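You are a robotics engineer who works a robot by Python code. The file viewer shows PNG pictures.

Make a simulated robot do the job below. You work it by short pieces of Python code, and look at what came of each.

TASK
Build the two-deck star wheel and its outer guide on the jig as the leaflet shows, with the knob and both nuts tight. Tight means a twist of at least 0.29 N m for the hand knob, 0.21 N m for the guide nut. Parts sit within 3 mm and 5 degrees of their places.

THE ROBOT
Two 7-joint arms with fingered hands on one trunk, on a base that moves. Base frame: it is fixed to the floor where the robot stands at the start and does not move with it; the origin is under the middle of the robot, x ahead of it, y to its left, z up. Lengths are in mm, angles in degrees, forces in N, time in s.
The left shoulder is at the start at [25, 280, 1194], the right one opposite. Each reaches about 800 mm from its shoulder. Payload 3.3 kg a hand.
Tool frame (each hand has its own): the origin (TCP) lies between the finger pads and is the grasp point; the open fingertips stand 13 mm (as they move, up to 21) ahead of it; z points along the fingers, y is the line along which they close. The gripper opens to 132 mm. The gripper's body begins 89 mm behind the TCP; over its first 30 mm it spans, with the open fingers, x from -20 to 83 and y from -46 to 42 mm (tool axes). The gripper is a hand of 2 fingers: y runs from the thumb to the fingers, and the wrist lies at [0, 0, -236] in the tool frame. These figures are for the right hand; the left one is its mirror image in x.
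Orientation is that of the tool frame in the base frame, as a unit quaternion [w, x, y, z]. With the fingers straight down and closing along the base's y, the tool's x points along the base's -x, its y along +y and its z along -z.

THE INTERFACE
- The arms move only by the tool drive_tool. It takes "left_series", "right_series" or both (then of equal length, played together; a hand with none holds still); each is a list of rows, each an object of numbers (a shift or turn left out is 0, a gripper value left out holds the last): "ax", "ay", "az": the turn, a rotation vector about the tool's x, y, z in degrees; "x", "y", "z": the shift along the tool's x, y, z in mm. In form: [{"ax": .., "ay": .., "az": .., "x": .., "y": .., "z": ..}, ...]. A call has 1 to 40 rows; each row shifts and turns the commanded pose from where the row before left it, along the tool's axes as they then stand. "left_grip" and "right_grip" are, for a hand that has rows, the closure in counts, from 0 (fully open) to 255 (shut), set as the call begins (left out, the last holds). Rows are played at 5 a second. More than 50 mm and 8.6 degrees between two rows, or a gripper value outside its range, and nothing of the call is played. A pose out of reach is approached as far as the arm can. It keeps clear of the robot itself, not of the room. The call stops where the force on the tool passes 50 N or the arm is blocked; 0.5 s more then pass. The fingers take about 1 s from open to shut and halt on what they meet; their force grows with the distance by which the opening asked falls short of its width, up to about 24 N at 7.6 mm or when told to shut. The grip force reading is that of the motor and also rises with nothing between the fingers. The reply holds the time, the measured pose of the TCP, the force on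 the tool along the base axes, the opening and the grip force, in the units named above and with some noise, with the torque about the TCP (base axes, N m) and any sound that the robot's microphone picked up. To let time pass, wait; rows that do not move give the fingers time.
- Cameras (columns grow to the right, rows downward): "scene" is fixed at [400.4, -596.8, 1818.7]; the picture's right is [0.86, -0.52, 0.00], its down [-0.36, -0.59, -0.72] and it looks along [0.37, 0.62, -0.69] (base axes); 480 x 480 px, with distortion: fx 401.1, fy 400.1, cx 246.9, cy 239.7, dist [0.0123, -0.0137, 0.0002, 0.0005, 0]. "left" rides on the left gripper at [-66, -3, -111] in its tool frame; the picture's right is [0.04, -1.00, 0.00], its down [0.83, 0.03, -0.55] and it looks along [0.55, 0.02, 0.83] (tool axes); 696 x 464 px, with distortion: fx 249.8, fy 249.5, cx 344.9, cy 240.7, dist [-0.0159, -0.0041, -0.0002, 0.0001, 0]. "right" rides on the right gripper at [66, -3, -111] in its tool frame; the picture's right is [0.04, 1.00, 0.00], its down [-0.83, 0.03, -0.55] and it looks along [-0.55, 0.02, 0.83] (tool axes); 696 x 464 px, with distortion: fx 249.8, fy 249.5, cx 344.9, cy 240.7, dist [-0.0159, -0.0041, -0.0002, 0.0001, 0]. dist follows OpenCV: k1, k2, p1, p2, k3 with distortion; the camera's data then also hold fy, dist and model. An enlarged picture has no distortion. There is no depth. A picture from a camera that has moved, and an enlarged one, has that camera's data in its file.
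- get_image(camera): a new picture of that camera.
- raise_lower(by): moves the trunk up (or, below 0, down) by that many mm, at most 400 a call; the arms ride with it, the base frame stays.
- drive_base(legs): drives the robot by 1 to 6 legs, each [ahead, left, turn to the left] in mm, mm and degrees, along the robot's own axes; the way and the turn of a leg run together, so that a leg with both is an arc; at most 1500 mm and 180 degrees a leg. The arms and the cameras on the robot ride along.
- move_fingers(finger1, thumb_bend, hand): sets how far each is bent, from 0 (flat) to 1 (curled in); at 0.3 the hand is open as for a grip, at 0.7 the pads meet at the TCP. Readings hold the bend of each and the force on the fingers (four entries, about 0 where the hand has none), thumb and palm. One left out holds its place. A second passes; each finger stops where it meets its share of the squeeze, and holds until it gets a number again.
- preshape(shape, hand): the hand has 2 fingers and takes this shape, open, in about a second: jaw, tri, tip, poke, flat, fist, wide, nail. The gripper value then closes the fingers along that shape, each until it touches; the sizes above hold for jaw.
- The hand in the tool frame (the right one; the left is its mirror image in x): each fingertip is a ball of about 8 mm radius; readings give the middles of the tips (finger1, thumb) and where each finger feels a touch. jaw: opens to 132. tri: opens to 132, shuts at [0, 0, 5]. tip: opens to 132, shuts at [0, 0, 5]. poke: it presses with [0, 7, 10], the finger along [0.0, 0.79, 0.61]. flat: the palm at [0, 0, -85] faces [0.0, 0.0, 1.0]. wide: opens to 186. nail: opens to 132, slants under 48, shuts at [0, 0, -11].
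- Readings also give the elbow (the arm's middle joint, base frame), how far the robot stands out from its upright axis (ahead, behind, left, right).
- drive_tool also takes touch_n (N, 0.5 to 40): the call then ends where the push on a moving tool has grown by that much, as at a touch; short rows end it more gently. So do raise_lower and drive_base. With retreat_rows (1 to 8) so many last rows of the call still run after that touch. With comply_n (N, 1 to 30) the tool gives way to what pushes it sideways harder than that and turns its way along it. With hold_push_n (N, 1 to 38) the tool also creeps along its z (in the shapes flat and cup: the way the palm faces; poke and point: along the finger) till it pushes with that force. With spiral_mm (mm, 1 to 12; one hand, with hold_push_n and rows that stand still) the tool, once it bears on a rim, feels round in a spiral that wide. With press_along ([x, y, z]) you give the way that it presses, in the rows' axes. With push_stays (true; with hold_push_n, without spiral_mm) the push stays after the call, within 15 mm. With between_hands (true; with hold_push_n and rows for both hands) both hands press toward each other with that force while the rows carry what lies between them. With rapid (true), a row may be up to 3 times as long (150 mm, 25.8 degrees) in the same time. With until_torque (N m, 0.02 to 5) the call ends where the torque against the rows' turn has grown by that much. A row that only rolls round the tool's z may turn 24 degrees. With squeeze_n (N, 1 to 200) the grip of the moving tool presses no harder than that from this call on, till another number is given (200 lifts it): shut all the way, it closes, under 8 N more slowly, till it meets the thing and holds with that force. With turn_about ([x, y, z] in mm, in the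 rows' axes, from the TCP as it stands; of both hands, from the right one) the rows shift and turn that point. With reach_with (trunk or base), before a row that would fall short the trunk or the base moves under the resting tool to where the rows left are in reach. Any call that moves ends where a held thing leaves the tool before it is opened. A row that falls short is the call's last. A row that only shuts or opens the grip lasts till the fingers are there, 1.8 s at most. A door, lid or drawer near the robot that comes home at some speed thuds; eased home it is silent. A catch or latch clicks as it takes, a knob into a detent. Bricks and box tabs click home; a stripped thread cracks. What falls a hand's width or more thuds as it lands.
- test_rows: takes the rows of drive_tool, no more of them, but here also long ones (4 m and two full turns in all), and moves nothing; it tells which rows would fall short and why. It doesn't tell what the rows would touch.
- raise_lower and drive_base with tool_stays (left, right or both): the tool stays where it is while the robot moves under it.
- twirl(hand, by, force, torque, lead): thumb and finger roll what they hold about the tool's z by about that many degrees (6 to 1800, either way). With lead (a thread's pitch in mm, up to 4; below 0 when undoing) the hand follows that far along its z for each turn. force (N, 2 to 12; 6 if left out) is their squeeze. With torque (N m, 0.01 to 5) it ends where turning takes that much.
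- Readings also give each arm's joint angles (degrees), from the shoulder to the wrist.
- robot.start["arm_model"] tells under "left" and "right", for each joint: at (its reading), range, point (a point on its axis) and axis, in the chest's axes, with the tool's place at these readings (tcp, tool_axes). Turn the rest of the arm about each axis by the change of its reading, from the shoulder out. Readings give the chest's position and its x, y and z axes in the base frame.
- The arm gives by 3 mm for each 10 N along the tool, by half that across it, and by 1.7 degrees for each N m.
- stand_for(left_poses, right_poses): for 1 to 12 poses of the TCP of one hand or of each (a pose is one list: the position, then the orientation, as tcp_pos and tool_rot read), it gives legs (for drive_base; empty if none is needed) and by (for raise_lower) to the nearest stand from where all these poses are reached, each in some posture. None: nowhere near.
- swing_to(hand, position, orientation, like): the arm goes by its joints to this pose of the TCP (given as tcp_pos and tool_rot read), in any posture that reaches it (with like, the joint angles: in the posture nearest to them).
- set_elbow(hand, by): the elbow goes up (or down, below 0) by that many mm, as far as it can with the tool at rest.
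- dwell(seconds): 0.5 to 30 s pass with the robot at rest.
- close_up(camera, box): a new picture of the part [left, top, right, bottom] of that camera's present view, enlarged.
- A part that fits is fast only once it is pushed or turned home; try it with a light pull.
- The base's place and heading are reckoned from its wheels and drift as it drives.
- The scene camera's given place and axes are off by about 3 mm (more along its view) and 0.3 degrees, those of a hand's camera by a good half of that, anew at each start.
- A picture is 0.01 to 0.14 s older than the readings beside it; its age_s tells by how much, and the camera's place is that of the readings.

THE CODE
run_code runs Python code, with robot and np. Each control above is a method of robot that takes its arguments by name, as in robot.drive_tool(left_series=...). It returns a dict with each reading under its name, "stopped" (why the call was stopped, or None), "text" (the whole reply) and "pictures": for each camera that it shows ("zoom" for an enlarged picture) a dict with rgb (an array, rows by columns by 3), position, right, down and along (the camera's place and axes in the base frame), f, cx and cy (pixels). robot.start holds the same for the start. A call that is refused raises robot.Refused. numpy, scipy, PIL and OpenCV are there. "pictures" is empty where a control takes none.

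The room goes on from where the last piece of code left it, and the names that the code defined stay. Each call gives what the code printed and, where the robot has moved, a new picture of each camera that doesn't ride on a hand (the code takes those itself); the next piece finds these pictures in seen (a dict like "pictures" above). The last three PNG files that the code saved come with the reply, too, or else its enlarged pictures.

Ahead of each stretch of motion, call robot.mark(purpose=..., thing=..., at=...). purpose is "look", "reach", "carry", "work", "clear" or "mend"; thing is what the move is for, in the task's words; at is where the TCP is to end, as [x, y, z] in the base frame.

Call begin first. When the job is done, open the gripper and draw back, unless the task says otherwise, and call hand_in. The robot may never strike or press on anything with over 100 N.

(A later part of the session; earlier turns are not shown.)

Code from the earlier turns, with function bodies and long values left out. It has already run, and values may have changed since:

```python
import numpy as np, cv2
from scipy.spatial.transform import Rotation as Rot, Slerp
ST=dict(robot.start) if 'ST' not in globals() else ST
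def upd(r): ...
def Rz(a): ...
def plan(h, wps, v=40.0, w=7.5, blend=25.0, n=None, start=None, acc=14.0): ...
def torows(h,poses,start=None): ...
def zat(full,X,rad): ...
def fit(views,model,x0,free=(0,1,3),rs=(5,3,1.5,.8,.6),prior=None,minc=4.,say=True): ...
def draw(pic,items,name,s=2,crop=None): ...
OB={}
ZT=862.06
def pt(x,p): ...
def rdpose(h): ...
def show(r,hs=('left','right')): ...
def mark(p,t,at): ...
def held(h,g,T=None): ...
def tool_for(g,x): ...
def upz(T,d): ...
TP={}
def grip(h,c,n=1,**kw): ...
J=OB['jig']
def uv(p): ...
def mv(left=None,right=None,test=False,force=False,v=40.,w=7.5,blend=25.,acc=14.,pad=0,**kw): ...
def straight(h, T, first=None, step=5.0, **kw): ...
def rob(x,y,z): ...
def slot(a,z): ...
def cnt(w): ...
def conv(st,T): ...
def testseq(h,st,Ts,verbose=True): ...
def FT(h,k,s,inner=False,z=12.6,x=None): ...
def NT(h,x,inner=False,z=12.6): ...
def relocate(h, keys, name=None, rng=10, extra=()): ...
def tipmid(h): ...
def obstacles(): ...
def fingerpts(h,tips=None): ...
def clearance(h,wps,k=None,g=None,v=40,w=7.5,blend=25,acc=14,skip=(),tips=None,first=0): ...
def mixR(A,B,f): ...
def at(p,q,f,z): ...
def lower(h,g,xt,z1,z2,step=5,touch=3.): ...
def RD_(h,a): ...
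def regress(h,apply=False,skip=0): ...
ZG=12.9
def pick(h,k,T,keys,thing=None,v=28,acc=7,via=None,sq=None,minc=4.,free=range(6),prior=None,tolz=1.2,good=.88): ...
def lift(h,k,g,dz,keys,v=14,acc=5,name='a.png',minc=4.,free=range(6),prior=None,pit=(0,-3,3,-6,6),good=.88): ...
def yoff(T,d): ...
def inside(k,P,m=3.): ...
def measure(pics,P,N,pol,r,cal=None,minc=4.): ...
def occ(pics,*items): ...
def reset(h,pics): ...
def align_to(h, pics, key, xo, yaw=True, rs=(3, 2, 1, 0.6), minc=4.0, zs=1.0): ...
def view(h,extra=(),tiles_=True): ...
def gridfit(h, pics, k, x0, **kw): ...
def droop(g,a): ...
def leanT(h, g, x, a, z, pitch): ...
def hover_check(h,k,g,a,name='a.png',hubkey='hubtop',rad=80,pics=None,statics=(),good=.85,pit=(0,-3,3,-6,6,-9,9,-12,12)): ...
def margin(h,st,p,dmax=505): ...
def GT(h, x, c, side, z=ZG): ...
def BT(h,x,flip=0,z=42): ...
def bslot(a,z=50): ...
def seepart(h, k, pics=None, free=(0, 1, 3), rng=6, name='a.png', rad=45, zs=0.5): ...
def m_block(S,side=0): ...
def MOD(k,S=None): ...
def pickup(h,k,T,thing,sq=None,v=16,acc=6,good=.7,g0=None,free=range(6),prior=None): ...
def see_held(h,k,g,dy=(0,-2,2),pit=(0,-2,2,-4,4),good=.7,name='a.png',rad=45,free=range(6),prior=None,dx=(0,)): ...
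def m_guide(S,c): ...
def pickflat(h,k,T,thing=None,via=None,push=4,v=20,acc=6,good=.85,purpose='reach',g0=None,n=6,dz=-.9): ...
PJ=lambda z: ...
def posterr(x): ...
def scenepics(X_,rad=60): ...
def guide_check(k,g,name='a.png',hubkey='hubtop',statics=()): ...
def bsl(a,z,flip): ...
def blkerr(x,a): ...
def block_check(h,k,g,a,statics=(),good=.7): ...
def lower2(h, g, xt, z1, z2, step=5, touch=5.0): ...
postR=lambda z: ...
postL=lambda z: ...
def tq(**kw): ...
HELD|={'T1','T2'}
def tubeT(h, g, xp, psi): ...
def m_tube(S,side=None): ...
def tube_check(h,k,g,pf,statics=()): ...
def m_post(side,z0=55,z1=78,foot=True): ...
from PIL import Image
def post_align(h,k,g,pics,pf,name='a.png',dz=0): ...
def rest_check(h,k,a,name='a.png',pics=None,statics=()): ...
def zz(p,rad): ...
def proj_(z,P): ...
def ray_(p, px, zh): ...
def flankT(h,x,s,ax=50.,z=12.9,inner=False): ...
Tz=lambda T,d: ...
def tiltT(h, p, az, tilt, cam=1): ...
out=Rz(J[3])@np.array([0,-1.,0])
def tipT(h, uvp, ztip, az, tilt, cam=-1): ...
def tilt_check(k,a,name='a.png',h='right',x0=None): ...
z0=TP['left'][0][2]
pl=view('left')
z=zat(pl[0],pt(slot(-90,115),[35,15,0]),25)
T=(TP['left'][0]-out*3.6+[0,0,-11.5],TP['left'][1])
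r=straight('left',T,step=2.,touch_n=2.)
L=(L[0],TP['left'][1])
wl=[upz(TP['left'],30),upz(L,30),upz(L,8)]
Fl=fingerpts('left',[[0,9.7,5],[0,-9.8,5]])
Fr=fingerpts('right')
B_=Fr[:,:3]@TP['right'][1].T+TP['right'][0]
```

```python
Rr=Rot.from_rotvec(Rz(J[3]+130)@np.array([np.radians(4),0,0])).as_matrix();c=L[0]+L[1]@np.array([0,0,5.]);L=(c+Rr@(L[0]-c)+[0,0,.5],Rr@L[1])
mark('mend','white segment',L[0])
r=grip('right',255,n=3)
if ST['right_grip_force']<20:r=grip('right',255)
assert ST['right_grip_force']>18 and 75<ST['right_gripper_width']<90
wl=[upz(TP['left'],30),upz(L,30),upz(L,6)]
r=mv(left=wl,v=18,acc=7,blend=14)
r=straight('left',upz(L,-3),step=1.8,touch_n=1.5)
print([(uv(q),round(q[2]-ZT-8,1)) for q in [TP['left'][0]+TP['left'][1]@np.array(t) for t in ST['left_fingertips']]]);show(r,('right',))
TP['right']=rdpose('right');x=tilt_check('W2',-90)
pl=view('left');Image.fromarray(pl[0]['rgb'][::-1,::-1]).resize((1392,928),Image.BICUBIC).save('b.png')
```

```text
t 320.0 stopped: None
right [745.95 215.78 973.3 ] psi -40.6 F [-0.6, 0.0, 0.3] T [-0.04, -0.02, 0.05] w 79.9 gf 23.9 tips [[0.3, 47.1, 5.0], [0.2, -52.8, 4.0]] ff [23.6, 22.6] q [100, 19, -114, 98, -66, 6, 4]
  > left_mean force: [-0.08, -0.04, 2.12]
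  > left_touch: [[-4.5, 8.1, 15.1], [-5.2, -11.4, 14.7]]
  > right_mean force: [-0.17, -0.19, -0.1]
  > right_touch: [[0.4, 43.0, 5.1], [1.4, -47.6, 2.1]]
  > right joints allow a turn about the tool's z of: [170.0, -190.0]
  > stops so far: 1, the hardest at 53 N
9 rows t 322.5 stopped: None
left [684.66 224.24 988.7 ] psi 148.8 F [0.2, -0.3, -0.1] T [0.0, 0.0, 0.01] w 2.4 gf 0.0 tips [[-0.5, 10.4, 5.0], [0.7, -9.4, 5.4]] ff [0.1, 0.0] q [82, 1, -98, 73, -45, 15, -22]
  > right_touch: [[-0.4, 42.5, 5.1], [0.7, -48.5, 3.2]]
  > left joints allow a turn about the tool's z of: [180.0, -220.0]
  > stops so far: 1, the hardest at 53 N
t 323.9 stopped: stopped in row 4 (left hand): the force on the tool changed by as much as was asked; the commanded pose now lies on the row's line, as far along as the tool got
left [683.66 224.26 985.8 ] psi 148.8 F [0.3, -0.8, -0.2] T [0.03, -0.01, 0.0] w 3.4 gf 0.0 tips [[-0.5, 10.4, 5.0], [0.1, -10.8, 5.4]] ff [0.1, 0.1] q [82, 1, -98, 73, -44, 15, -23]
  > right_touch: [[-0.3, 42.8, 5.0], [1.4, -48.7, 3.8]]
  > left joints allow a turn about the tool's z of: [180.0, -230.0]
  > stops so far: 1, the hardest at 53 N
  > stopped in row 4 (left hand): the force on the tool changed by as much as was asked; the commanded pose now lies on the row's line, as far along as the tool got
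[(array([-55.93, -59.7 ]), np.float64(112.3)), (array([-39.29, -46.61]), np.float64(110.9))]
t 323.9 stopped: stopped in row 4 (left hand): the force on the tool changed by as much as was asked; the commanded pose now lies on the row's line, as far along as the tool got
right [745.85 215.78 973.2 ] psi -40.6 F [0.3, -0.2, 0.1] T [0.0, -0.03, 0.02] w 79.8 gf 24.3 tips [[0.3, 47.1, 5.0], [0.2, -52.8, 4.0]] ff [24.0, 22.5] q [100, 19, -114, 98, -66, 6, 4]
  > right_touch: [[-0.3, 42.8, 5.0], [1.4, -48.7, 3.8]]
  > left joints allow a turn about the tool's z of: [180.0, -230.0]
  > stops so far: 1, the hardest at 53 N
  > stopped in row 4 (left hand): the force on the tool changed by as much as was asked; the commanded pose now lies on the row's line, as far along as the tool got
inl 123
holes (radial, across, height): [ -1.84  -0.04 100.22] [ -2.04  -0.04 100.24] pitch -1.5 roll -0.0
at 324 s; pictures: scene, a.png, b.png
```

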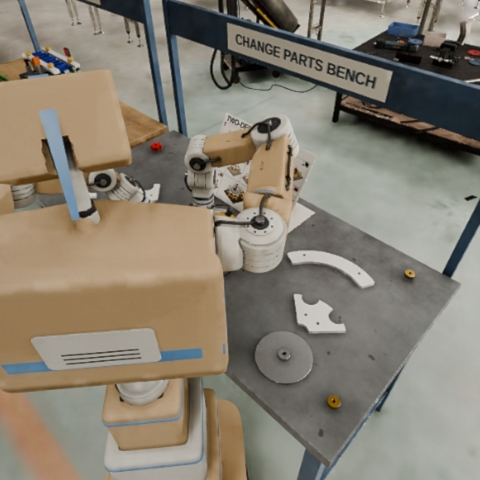

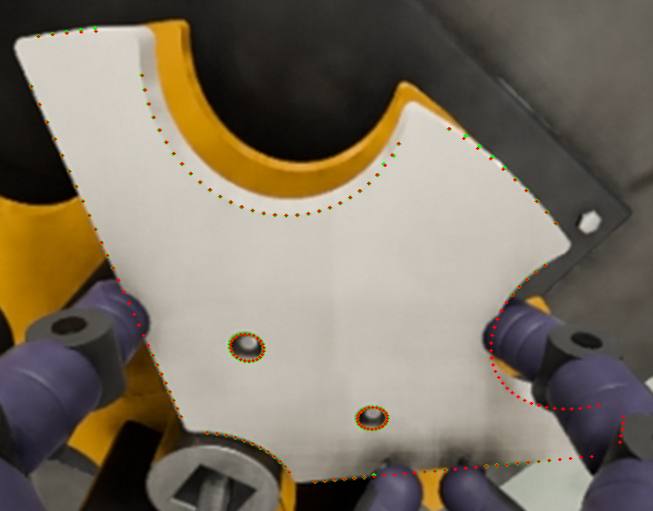

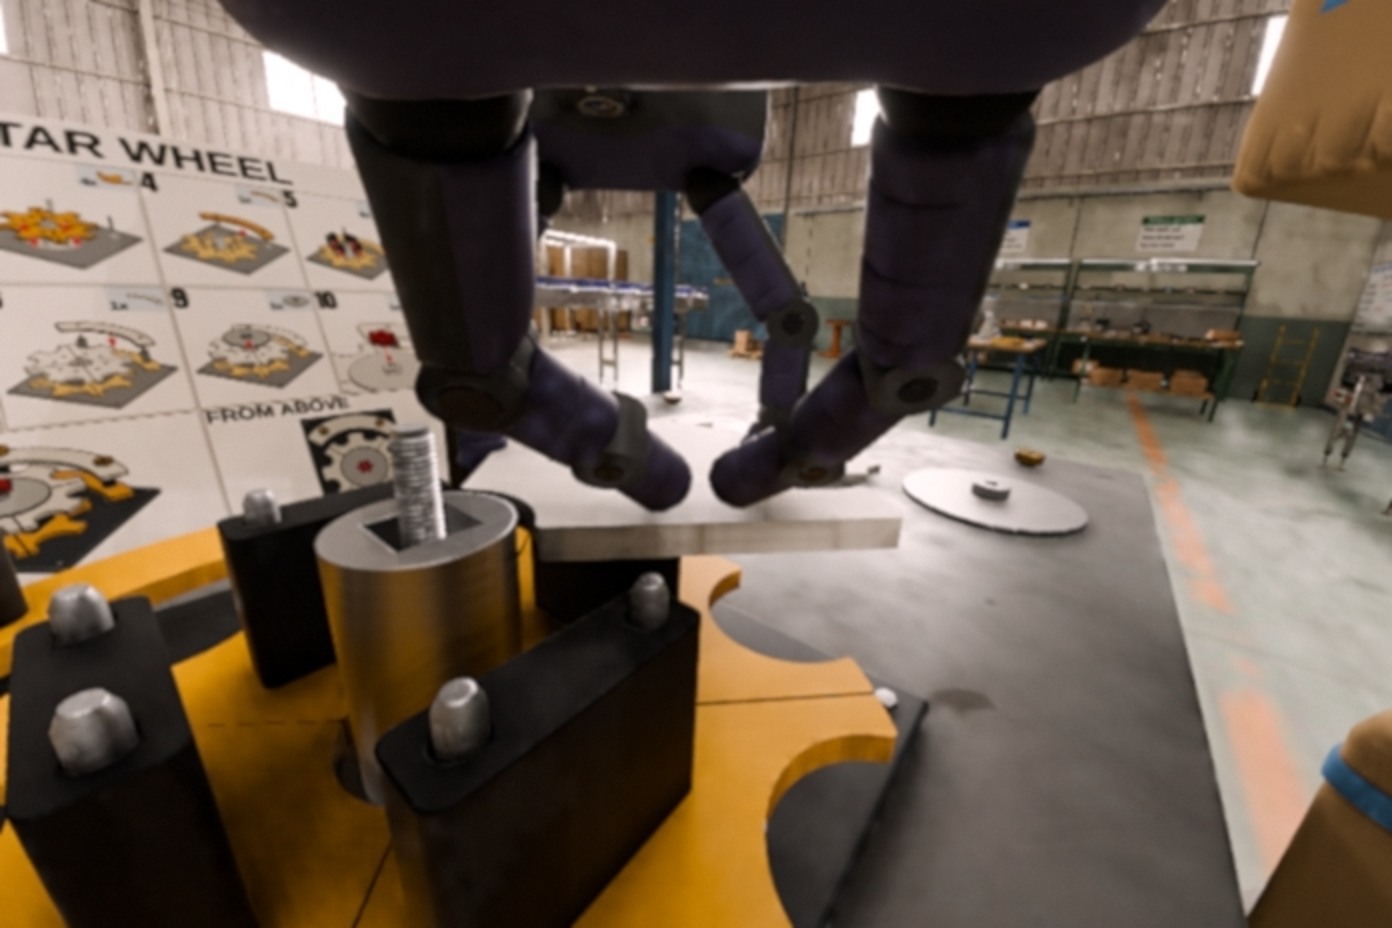

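```python
inn=Rz(J[3]-35)@np.array([1.,0,0]);p0=TP['left']
A=(p0[0]+inn*4.5+[0,0,.3],p0[1])
r=straight('left',upz(A,-2.6),first=A,step=.9,touch_n=1.5)
print([(uv(q),round(q[2]-ZT-8,1)) for q in [TP['left'][0]+TP['left'][1]@np.array(t) for t in ST['left_fingertips']]]);show(r,('right',))
x=tilt_check('W2',-90)
```

```text
t 325.2 stopped: stopped in row 4 (left hand): the force on the tool changed by as much as was asked; the commanded pose now lies on the row's line, as far along as the tool got
left [689.15 222.98 985.6 ] psi 148.8 F [-0.4, -0.1, 0.7] T [-0.01, 0.0, -0.01] w 3.5 gf 0.1 tips [[-0.5, 10.4, 5.0], [0.1, -10.8, 5.4]] ff [0.0, 0.7] q [82, 0, -99, 72, -44, 15, -23]
  > left_touch: [-, [-4.3, -12.4, 15.2]]
  > right_touch: [[-0.2, 42.7, 4.6], [1.2, -48.3, 2.7]]
  > left joints allow a turn about the tool's z of: [180.0, -230.0]
  > stops so far: 1, the hardest at 53 N
  > stopped in row 4 (left hand): the force on the tool changed by as much as was asked; the commanded pose now lies on the row's line, as far along as the tool got
[(array([-50.98, -62.38]), np.float64(112.1)), (array([-34.34, -49.29]), np.float64(110.7))]
t 325.2 stopped: stopped in row 4 (left hand): the force on the tool changed by as much as was asked; the commanded pose now lies on the row's line, as far along as the tool got
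right [745.95 215.78 973.3 ] psi -40.6 F [-0.6, -0.7, -0.2] T [0.03, 0.03, 0.03] w 79.8 gf 24.2 tips [[0.3, 47.1, 5.0], [0.2, -52.8, 4.0]] ff [24.0, 22.5] q [100, 19, -114, 98, -66, 6, 4]
  > left_touch: [-, [-4.3, -12.4, 15.2]]
  > right_touch: [[-0.2, 42.7, 4.6], [1.2, -48.3, 2.7]]
  > left joints allow a turn about the tool's z of: [180.0, -230.0]
  > stops so far: 1, the hardest at 53 N
  > stopped in row 4 (left hand): the force on the tool changed by as much as was asked; the commanded pose now lies on the row's line, as far along as the tool got
inl 119
holes (radial, across, height): [ -1.79   0.08 100.27] [ -2.01   0.08 100.26] pitch -1.6 roll 0.0
at 325 s; pictures: scene, a.png
```

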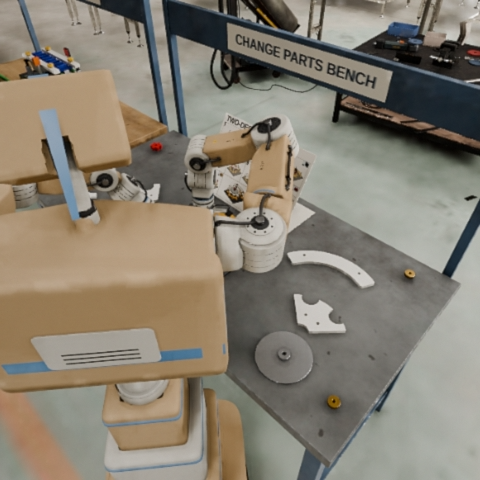

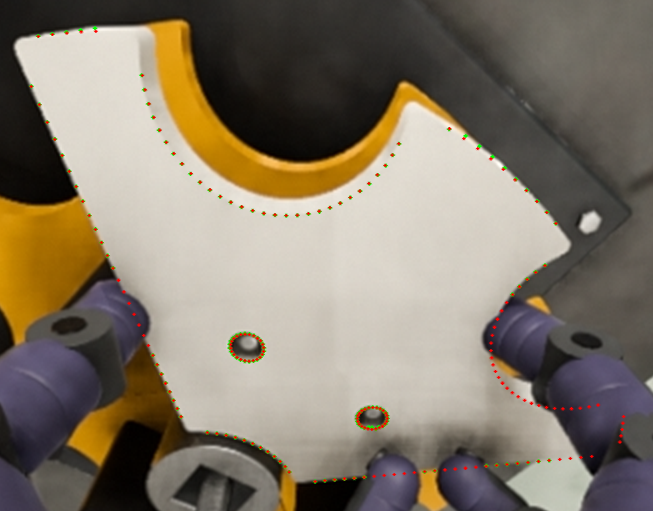

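```python
h='right'
r=grip(h,cnt(102),n=3);TP[h]=rdpose(h);show(r,('left',))
x=tilt_check('W2',-90)
def PW(z,shift=19.,a=-45.):
    s=slot(a,z);s[:3]=pt(s,[-shift,0,0]);return s
T=flankT(h,OB['W1'],1,ax=55,z=ZG);U=upz(TP[h],32)
wp=[U,(rob(330,-340,135),mixR(U[1],T[1],.4)),(rob(240,-435,85),mixR(U[1],T[1],.9)),upz(T,46)]
P=flankT(h,PW(110),1,ax=55,z=12.3)
print(clearance(h,wp,first=6),tq(right=wp,v=38,acc=10))
print(tq(right=wp+[T,upz(T,40),(rob(290,-440,85),T[1]),(rob(390,-330,150),P[1]),(P[0]+Rz(J[3]-45)@[30,0,12],P[1]),upz(P,4),P],v=48,w=8))
```

```text
t 326.8 stopped: None
right [745.95 215.88 973.4 ] psi -40.7 F [-0.4, -0.3, -1.0] T [-0.04, -0.02, 0.01] w 103.7 gf 0.1 tips [[0.1, 58.9, 6.5], [-0.1, -60.1, 3.4]] ff [0.0, 0.1] q [100, 19, -114, 98, -66, 6, 4]
  > left_mean force: [0.25, -0.11, 0.36]
  > left_touch: [-, [-4.7, -11.3, 14.8]]
  > right_mean force: [0.13, -0.21, -0.06]
  > right joints allow a turn about the tool's z of: [170.0, -190.0]
  > stops so far: 1, the hardest at 53 N
t 326.8 stopped: None
left [689.15 222.98 985.6 ] psi 148.8 F [-0.7, 0.1, 1.7] T [0.01, -0.04, -0.01] w 3.5 gf 0.1 tips [[-0.5, 10.4, 5.0], [0.2, -9.6, 4.5]] ff [0.1, 0.3] q [82, 0, -99, 72, -44, 15, -23]
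  > left_mean force: [0.25, -0.11, 0.36]
  > left_touch: [-, [-4.7, -11.3, 14.8]]
  > right_mean force: [0.13, -0.21, -0.06]
  > right joints allow a turn about the tool's z of: [170.0, -190.0]
  > stops so far: 1, the hardest at 53 N
inl 143
holes (radial, across, height): [-2.    0.04 99.97] [-2.17  0.04 99.97] pitch 0.3 roll 0.0
clearance {'fingers': (19.5, 'pin', 6)}
19.5 (True, '18 rows; every row is in reach')
(True, '30 rows; every row is in reach')
at 327 s; pictures: scene, a.png
```

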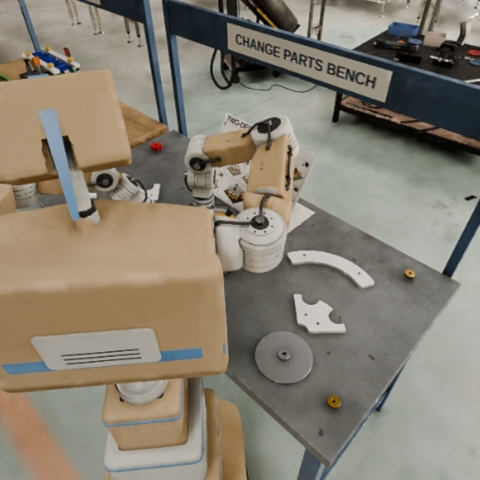

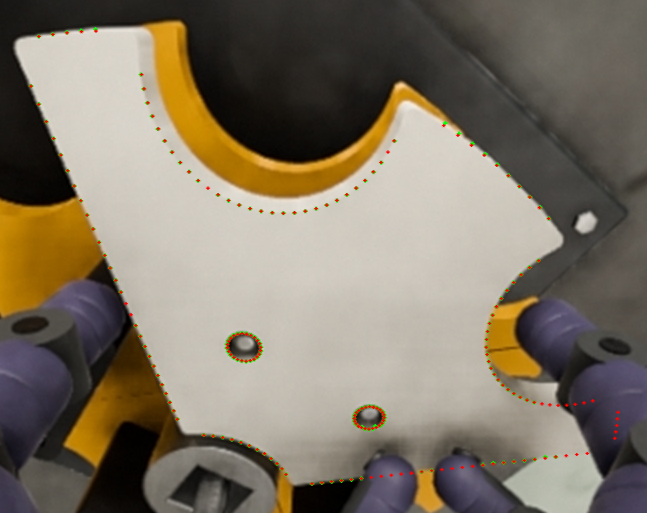

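```python
OB['W2']=slot(-90,100)
U=upz(TP[h],36);wp=[U,(rob(330,-340,135),mixR(U[1],T[1],.4)),(rob(240,-435,85),mixR(U[1],T[1],.9)),upz(T,46)]
ps=plan(h,wp,36,7.5,14,n=60,acc=8,start=TP[h]);print([(round(np.linalg.norm(p[:2]-TP[h][0][:2]),1),round(p[2]-ZT,1)) for p,R in ps[:20:2]])
mark('reach','white segment',T[0])
r=mv(right=wp,v=36,acc=8,blend=14,right_grip=cnt(110));show(r,('left',))
pics=seepart(h,'W1',rad=110)
pl=view('left');Image.fromarray(pl[0]['rgb'][::-1,::-1]).save('b.png')
```

```text
[(np.float64(0.0), np.float64(111.9)), (np.float64(0.0), np.float64(115.0)), (np.float64(0.0), np.float64(121.2)), (np.float64(0.0), np.float64(130.4)), (np.float64(0.6), np.float64(142.1)), (np.float64(10.6), np.float64(146.8)), (np.float64(29.0), np.float64(145.6)), (np.float64(50.4), np.float64(144.1)), (np.float64(72.7), np.float64(142.6)), (np.float64(95.0), np.float64(141.0))]
19 rows t 331.0 stopped: None
right [ 918.88 -109.99  919.8 ] psi 45.2 F [-0.7, -0.5, 1.0] T [0.01, -0.02, -0.01] w 108.8 gf 0.0 tips [[0.1, 62.6, 4.9], [0.0, -63.6, 4.9]] ff [0.1, 0.1] q [100, 96, -126, 131, -70, -18, -129]
  > left_touch: [-, [-4.9, -11.9, 14.2]]
  > right joints allow a turn about the tool's z of: [300.0, -40.0]
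  > stops so far: 1, the hardest at 53 N
t 331.0 stopped: None
left [689.44 222.78 985.6 ] psi 148.8 F [0.4, -0.3, 0.1] T [0.03, 0.0, 0.04] w 3.8 gf 0.0 tips [[-0.5, 10.4, 5.0], [0.2, -9.6, 4.5]] ff [0.1, 0.3] q [82, 0, -99, 71, -44, 16, -23]
  > left_touch: [-, [-4.9, -11.9, 14.2]]
  > right joints allow a turn about the tool's z of: [300.0, -40.0]
  > stops so far: 1, the hardest at 53 N
W1 [ 844.15 -142.18  862.14   14.97    0.      0.  ] inl 176/196 moved [-1.95 -0.74  0.08 -0.08  0.    0.  ]
at 331 s; pictures: scene, a.png, b.png
```

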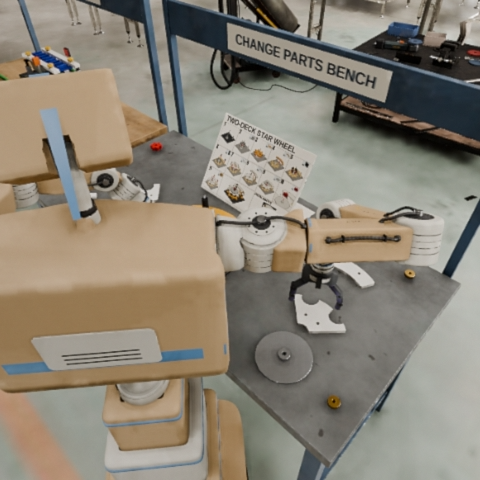

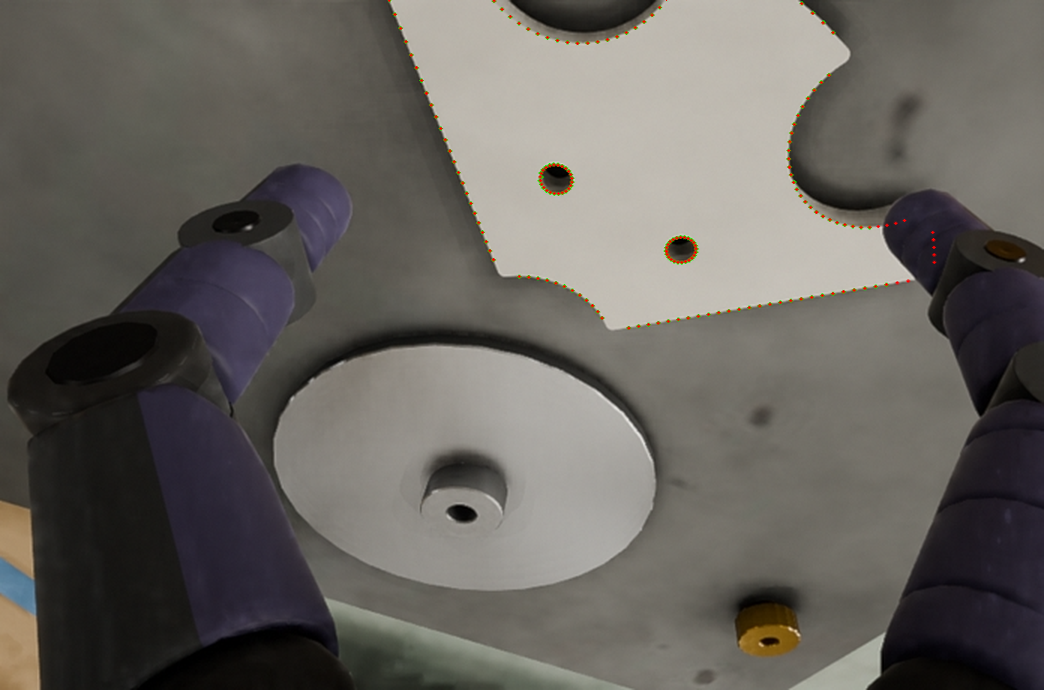

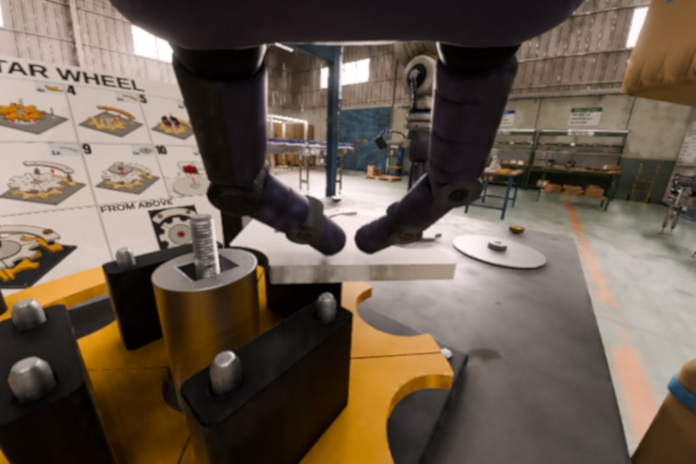

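```python
prD=pics
T=flankT(h,OB['W1'],1,ax=55,z=ZG)
x,gW1,pics=pickflat(h,'W1',T,thing='white segment')
g=gW1;p0=TP[h];Th=tool_for(g,PW(121,shift=4));eu=Rz(J[3])@np.array([1.,0,0]);ev=Rz(J[3])@np.array([0,1.,0])
wp=[upz(p0,36),(rob(275,-420,80),mixR(p0[1],Th[1],.35)),(Th[0]-ev*120+eu*-5+[0,0,22],Th[1]),(Th[0]-ev*25+[0,0,10],Th[1]),Th]
for d_ in(-4,4):clearance(h,wp,'W1',droop(g,d_),first=3)
print(tq(right=wp,v=32,acc=7))
Fl=fingerpts('left',ST['left_fingertips']);A_=Fl[:,:3]@TP['left'][1].T+TP['left'][0];Pm=MOD('W1')[0]@g[0].T+g[1]
print(min((np.linalg.norm((Pm@R.T+p)[:,None]-A_[None],axis=2)-Fl[None,:,3]).min() for p,R in plan(h,wp+[tool_for(g,PW(110))],32,7.5,25,n=60,acc=7,start=TP[h])))
```

```text
6 rows t 332.6 stopped: None
right [ 917.41 -107.57  873.6 ] psi 45.9 F [0.1, 0.3, 0.0] T [-0.02, 0.01, 0.01] w 108.8 gf 0.1 tips [[0.1, 62.6, 4.9], [0.0, -63.6, 4.9]] ff [0.0, 0.1] q [92, 89, -132, 125, -55, -22, -133]
  > left_touch: [-, [-4.8, -11.8, 15.1]]
  > right joints allow a turn about the tool's z of: [300.0, -30.0]
  > stops so far: 1, the hardest at 53 N
t 334.7 stopped: None
right [ 918.35 -105.18  873.9 ] psi 45.9 F [0.4, 0.4, 5.8] T [-0.01, -0.08, 0.0] w 82.7 gf 24.2 tips [[-0.1, 51.4, 4.9], [0.1, -51.2, 4.3]] ff [27.3, 23.1] q [92, 89, -132, 125, -55, -22, -132]
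  > left_mean force: [-0.18, 0.03, 0.32]
  > left_touch: [-, [-5.2, -11.7, 13.7]]
  > right_mean force: [0.33, -0.41, 4.05]
  > right_touch: [[0.5, 47.3, 5.2], [1.4, -47.0, 4.9]]
  > right joints allow a turn about the tool's z of: [300.0, -30.0]
  > stops so far: 1, the hardest at 53 N
fit [ 842.75 -140.04  862.02   15.12   -0.24   -0.13] inl 146/160 start (0, 0, 0, 0) above bench -0.04 origin in tool [-76.12 -30.06  11.6 ]
TCP over the underside 11.9
clearance {'fingers': (14.3, 'W2', 59), 'part': (8.5, 'W2', 59)}
clearance {'fingers': (14.3, 'W2', 59), 'part': (6.3, 'W2', 59)}
(True, '20 rows; every row is in reach')
10.245728492392548
at 335 s; pictures: scene, a.png
```

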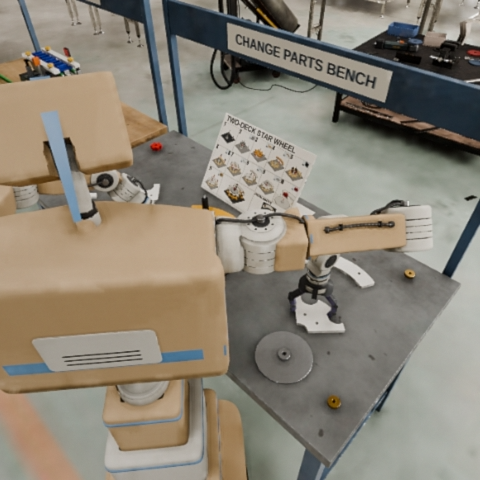

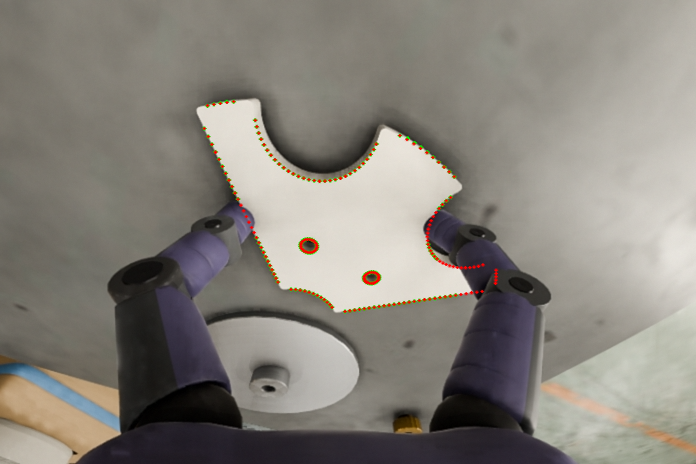

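```python
Th=tool_for(g,PW(122,shift=4))
wp=[upz(p0,36),(rob(280,-420,82),mixR(p0[1],Th[1],.35)),(Th[0]-ev*125+eu*5+[0,0,20],Th[1]),(Th[0]-ev*28+eu*4+[0,0,9],Th[1]),Th]
c_=[clearance(h,wp,'W1',droop(g,d_),first=3) for d_ in(-4,4)]
m_=min((np.linalg.norm((Pm@R.T+p)[:,None]-A_[None],axis=2)-Fl[None,:,3]).min() for p,R in plan(h,wp,32,7.5,25,n=60,acc=7,start=TP[h]));print(m_)
assert min(c_)>6 and m_>12
mark('carry','white segment',tool_for(g,PW(110))[0])
r=mv(right=wp,v=30,acc=7);show(r,('left',))
pics=view(h);reset(h,pics);occ(pics)
x,gW1,Oy=gridfit(h,pics,'W1',held(h,g),dy=(0,-2,2),pit=(0,-2,2,-4,4),good=.85)
occ(pics,('W1',x),('W2',OB['W2']));OB['hub'][3],Oh_=align_to(h,pics,'hubtop',OB['hub']);x=held(h,gW1);print(x-PW(122,shift=4))
draw(pics[0],[(MOD('W1'),x),(MOD('hubtop'),OB['hub'],Oh_),(MOD('W2'),OB['W2'])],'a.png',s=2)
pl=view('left');Image.fromarray(pl[0]['rgb'][::-1,::-1]).resize((1392,928),Image.BICUBIC).save('b.png')
```

```text
clearance {'fingers': (15.1, 'W2', 59), 'part': (9.5, 'W2', 59)}
clearance {'fingers': (15.1, 'W2', 59), 'part': (7.3, 'W2', 59)}
16.45010427205683
20 rows t 338.9 stopped: None
right [793.99 260.51 996.7 ] psi 1.5 F [-0.3, -0.5, -2.2] T [-0.01, 0.0, 0.01] w 82.4 gf 24.0 tips [[0.7, 49.4, 5.0], [0.1, -51.2, 4.3]] ff [23.3, 22.6] q [104, 14, -118, 79, -68, 17, -52]
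  > left_touch: [-, [-5.9, -11.9, 13.9]]
  > right_touch: [[-0.5, 45.9, 5.2], [1.2, -47.3, 3.8]]
  > right joints allow a turn about the tool's z of: [230.0, -130.0]
  > stops so far: 1, the hardest at 53 N
t 338.9 stopped: None
left [689.15 222.98 985.6 ] psi 148.7 F [0.1, 0.2, 0.5] T [0.0, -0.03, 0.0] w 3.8 gf 0.1 tips [[-0.5, 10.4, 5.0], [0.2, -9.6, 4.5]] ff [0.1, 0.3] q [82, 0, -98, 72, -45, 15, -23]
  > left_touch: [-, [-5.9, -11.9, 13.9]]
  > right_touch: [[-0.5, 45.9, 5.2], [1.2, -47.3, 3.8]]
  > right joints allow a turn about the tool's z of: [230.0, -130.0]
  > stops so far: 1, the hardest at 53 N
fit [717.84 288.5  980.4  -29.85  -3.18   2.29] inl 133/150 start (0, 0, 0, 0) above bench 118.34 origin in tool [-74.5  -30.68  17.05]
fit [717.63 285.86 892.36  15.81   0.     0.  ] n 78/200 inl 52 med 0.077
  shift [ 0.67  0.24 -0.3 ]
[ 3.7   0.69 -3.96 -0.65 -3.18  2.29]
at 339 s; pictures: scene, a.png, b.png
```

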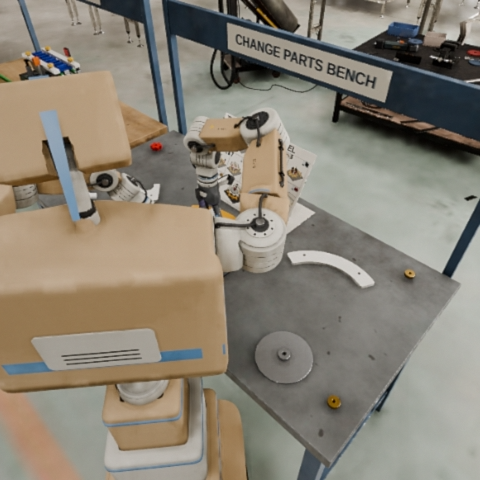

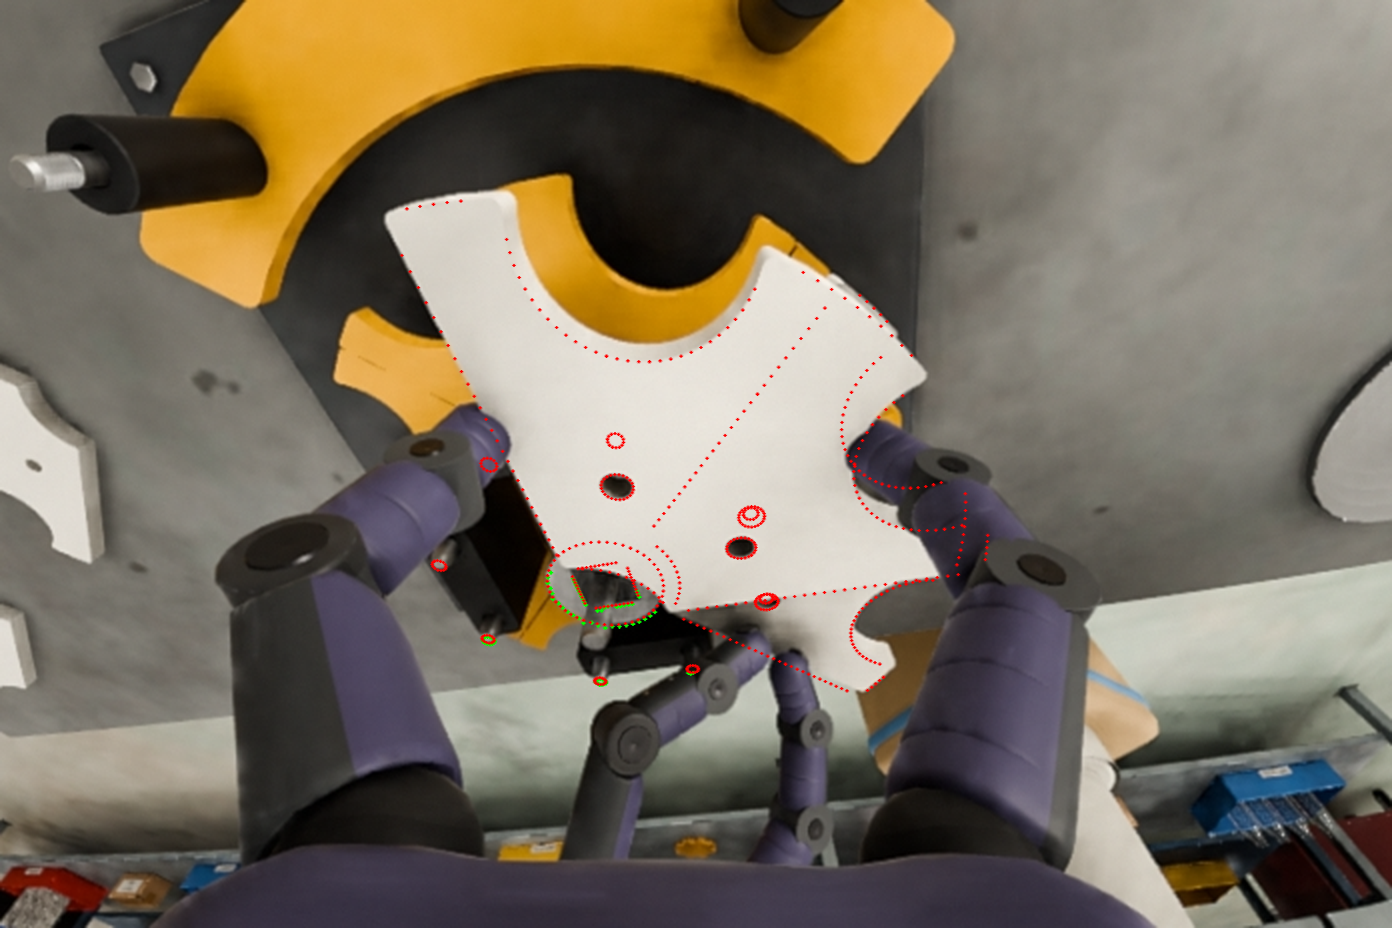

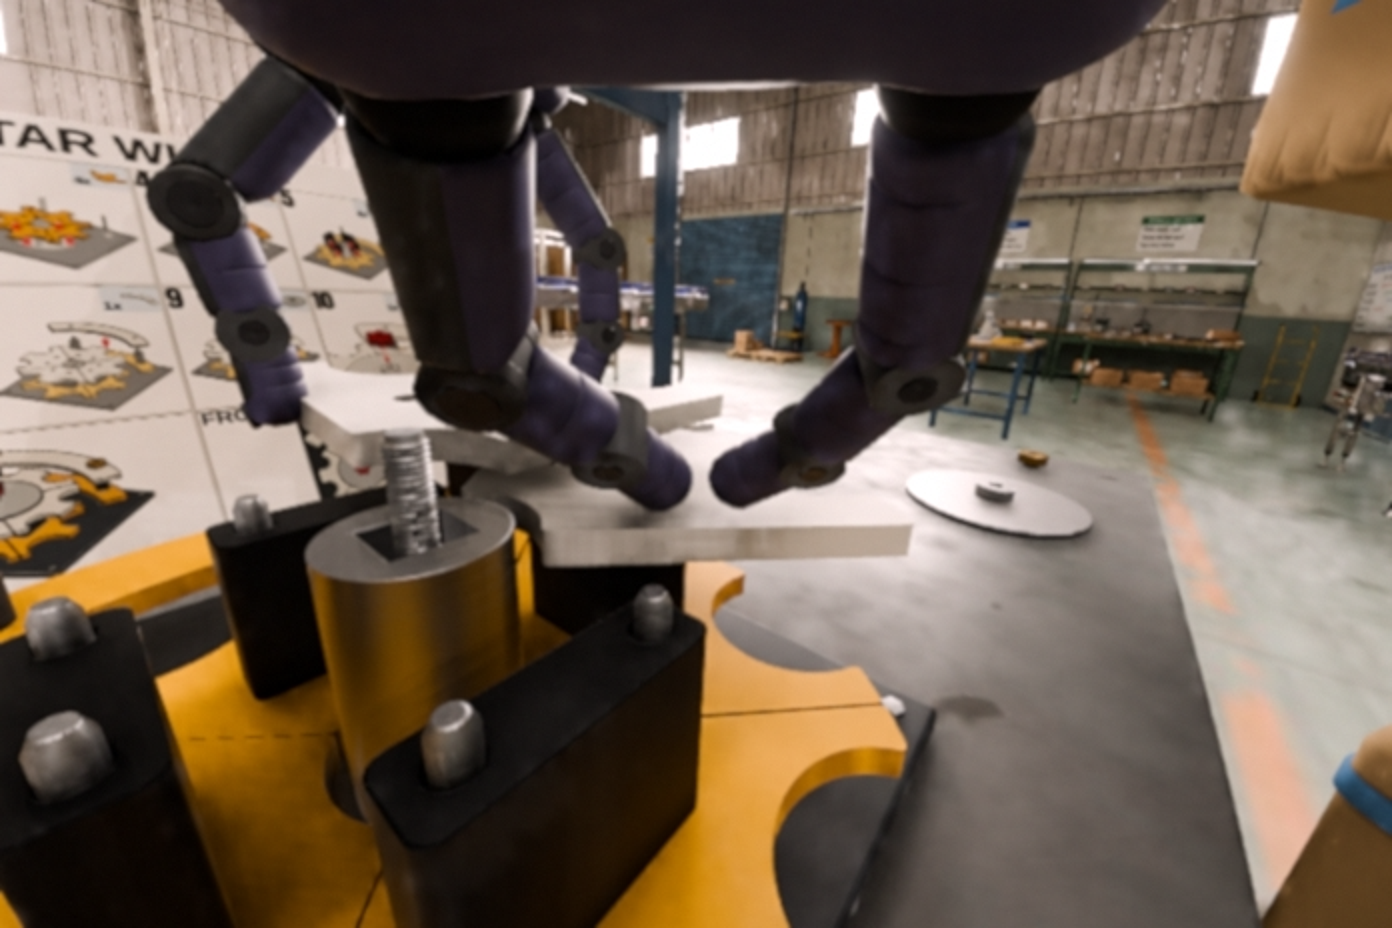

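```python
g=gW1;xt=PW(110,shift=18,a=-46.5)
A=tool_for(g,PW(117,shift=10,a=-46));B_=tool_for(g,PW(114,shift=18,a=-46.5));Cc=tool_for(g,PW(109.3,shift=18,a=-46.5))
poses=[((TP[h][0]+A[0])/2,mixR(TP[h][1],A[1],.6)),A,((A[0]+B_[0])/2,B_[1]),B_,upz(B_,-2.4),Cc]
r=upd(robot.drive_tool(right_series=torows(h,poses,start=TP[h]),touch_n=3.));TP[h]=rdpose(h);show(r)
pics=view(h);reset(h,pics);occ(pics)
x,gW1,Oy=gridfit(h,pics,'W1',held(h,g),dy=(0,-2,2),pit=(0,-2,2,-4,4),good=.85);print(x-xt)
draw(pics[0],[(MOD('W1'),x),(MOD('hubtop'),OB['hub']),(MOD('W2'),OB['W2'])],'a.png',s=2)
pl=view('left');Image.fromarray(pl[0]['rgb'][::-1,::-1]).resize((1392,928),Image.BICUBIC).save('b.png')
```

```text
t 341.0 stopped: stopped in row 6 (right hand): the force on the tool changed by as much as was asked; the commanded pose now lies on the row's line, as far along as the tool got
left [689.15 223.08 985.6 ] psi 148.7 F [-0.1, -0.1, 0.8] T [0.01, 0.0, 0.0] w 3.8 gf 0.0 tips [[-0.5, 10.4, 5.0], [0.2, -9.6, 4.5]] ff [0.0, 0.5] q [82, 0, -98, 72, -45, 15, -23]
right [777.94 264.13 984.  ] psi 0.7 F [0.2, 0.3, -0.5] T [-0.01, 0.03, -0.02] w 82.4 gf 24.2 tips [[0.7, 49.4, 5.0], [0.1, -51.2, 4.3]] ff [23.6, 22.7] q [101, 14, -117, 76, -66, 19, -53]
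  > left_touch: [-, [-5.2, -12.2, 14.9]]
  > right_touch: [[0.2, 45.7, 4.5], [1.2, -46.7, 3.1]]
  > right joints allow a turn about the tool's z of: [230.0, -130.0]
  > stops so far: 1, the hardest at 53 N
  > stopped in row 6 (right hand): the force on the tool changed by as much as was asked; the commanded pose now lies on the row's line, as far along as the tool got
fit [701.82 293.87 972.92 -30.56   0.34  -0.23] inl 133/150 start (0, 0, 0, 0) above bench 110.86 origin in tool [-74.59 -30.68  16.33]
[-1.   -1.42  0.86  0.13  0.34 -0.23]
at 341 s; pictures: scene, a.png, b.png
```

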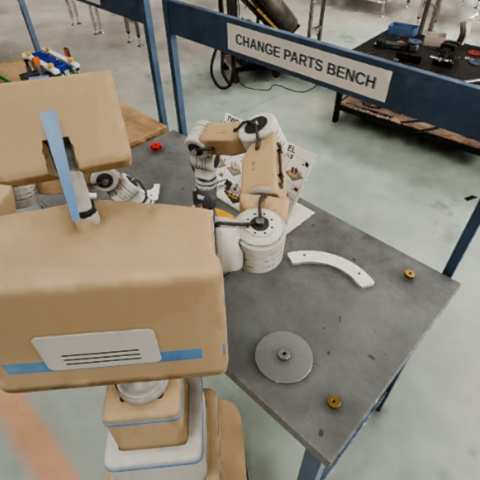

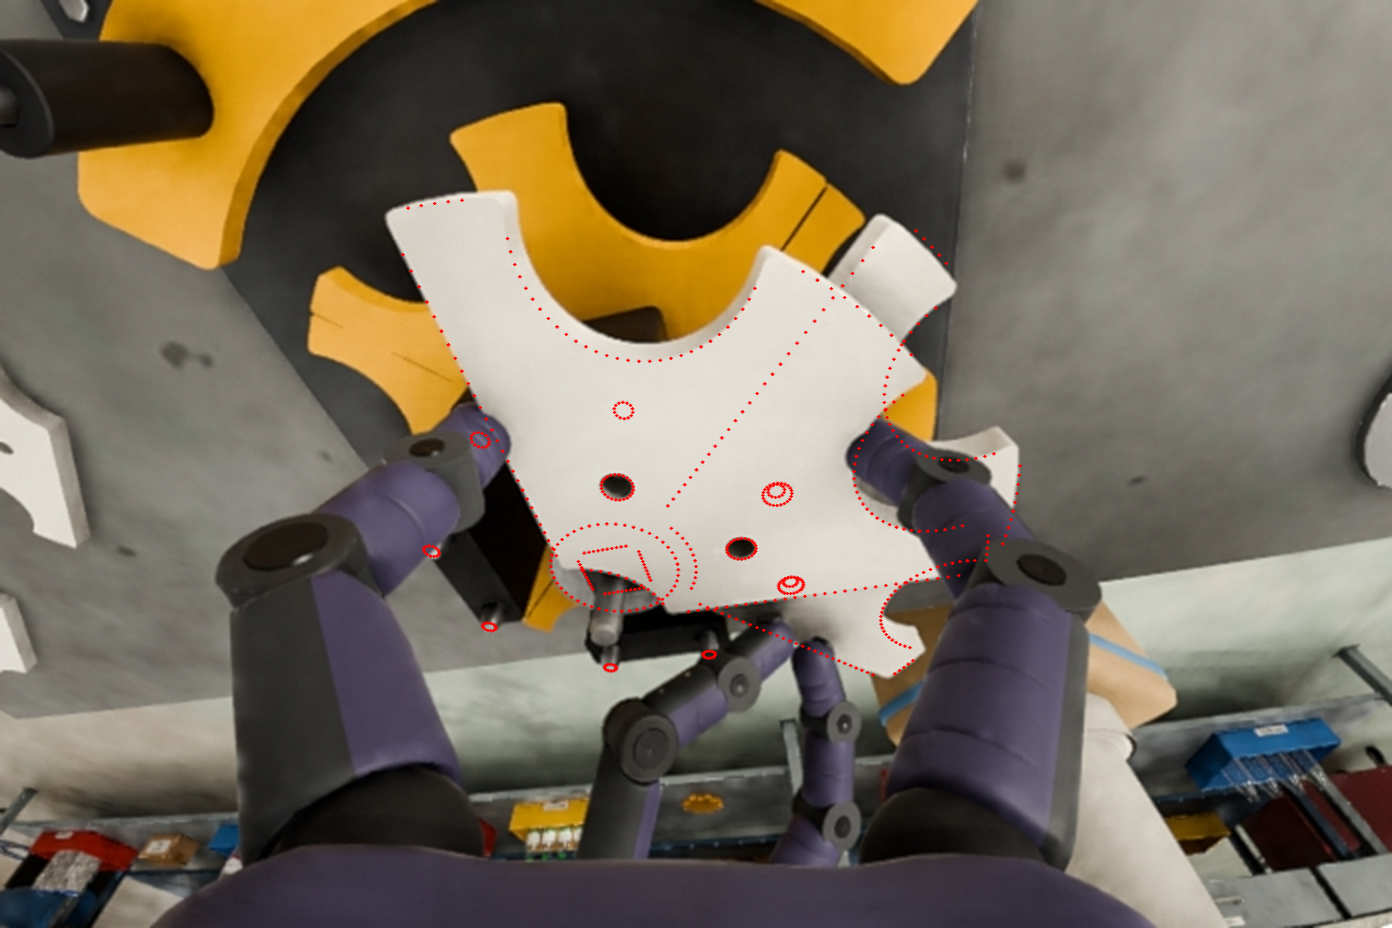

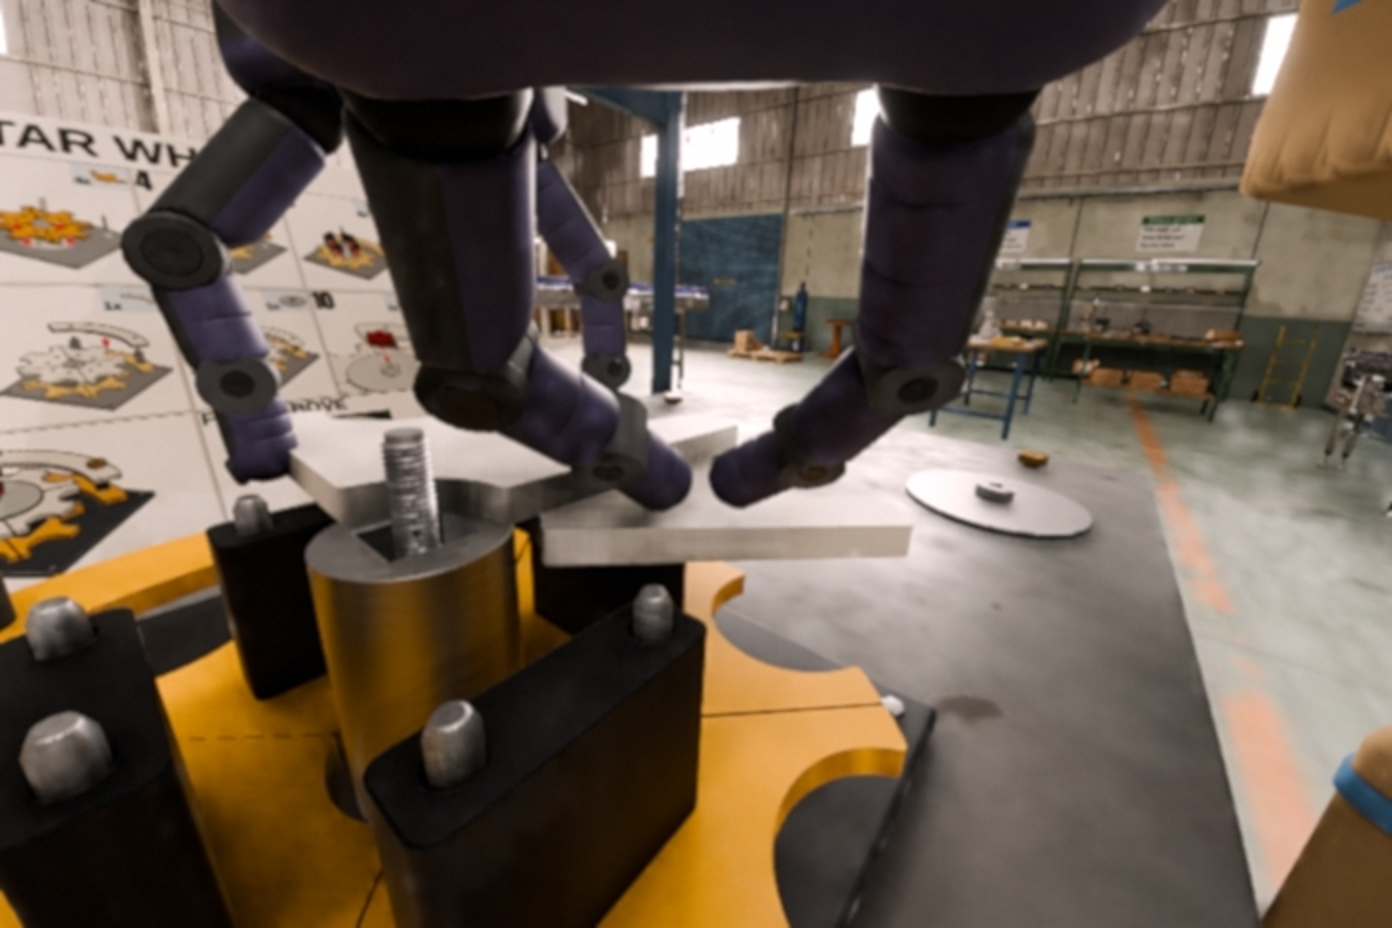

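```python
mark('clear','white segment',upz(TP[h],40)[0])
r=grip(h,cnt(106),n=3);TP[h]=rdpose(h);HELD.discard('W1')
pics=view(h);reset(h,pics);occ(pics)
x,O=fit(pics,MOD('W1'),x,free=range(6),rs=(2.5,1.5,.8,.6));print(x-xt);x1=x
TP['left']=rdpose('left');T=upz(TP['left'],3.2)
r=upd(robot.drive_tool(left_series=torows('left',[upz(T,-1.6),T,T,T],start=TP['left'])));TP['left']=T;show(r,('left',))
pics=view(h);reset(h,pics);occ(pics)
x,O=fit(pics,MOD('W1'),x,free=range(6),rs=(2.5,1.5,.8,.6));print(x-x1)
draw(pics[0],[(MOD('W1'),x),(MOD('hubtop'),OB['hub']),(MOD('W2'),OB['W2'])],'a.png',s=2)
pl=view('left');Image.fromarray(pl[0]['rgb'][::-1,::-1]).resize((1392,928),Image.BICUBIC).save('b.png')
```

```text
t 342.6 stopped: None
right [777.94 264.23 984.3 ] psi 0.7 F [0.2, -0.2, 0.9] T [0.02, -0.02, -0.03] w 107.5 gf 0.1 tips [[0.1, 60.8, 5.2], [-0.7, -61.5, 5.1]] ff [0.0, 0.0] q [101, 14, -117, 76, -66, 19, -53]
  > left_mean force: [0.08, 0.13, 0.55]
  > right_mean force: [-0.08, 0.05, -0.05]
  > right joints allow a turn about the tool's z of: [230.0, -130.0]
  > stops so far: 1, the hardest at 53 N
fit [701.61 293.92 972.87 -30.5    0.37   0.25] n 178/196 inl 174 med 0.039
[-1.21 -1.37  0.81  0.19  0.37  0.25]
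t 343.5 stopped: None
left [688.74 222.59 987.5 ] psi 148.7 F [-0.2, 0.3, 0.2] T [-0.02, -0.01, 0.01] w 4.0 gf 0.1 tips [[-0.5, 10.4, 5.0], [-0.3, -9.6, 4.1]] ff [0.0, 0.0] q [82, 1, -98, 72, -45, 15, -22]
  > left_mean force: [0.18, -0.12, 0.3]
  > right_mean force: [-0.26, -0.26, -0.19]
  > left joints allow a turn about the tool's z of: [180.0, -220.0]
  > stops so far: 1, the hardest at 53 N
fit [701.59 293.9  972.85 -30.49   0.35   0.25] n 178/196 inl 174 med 0.040
[-0.02 -0.02 -0.02  0.01 -0.03  0.  ]
at 344 s; pictures: scene, a.png, b.png
```

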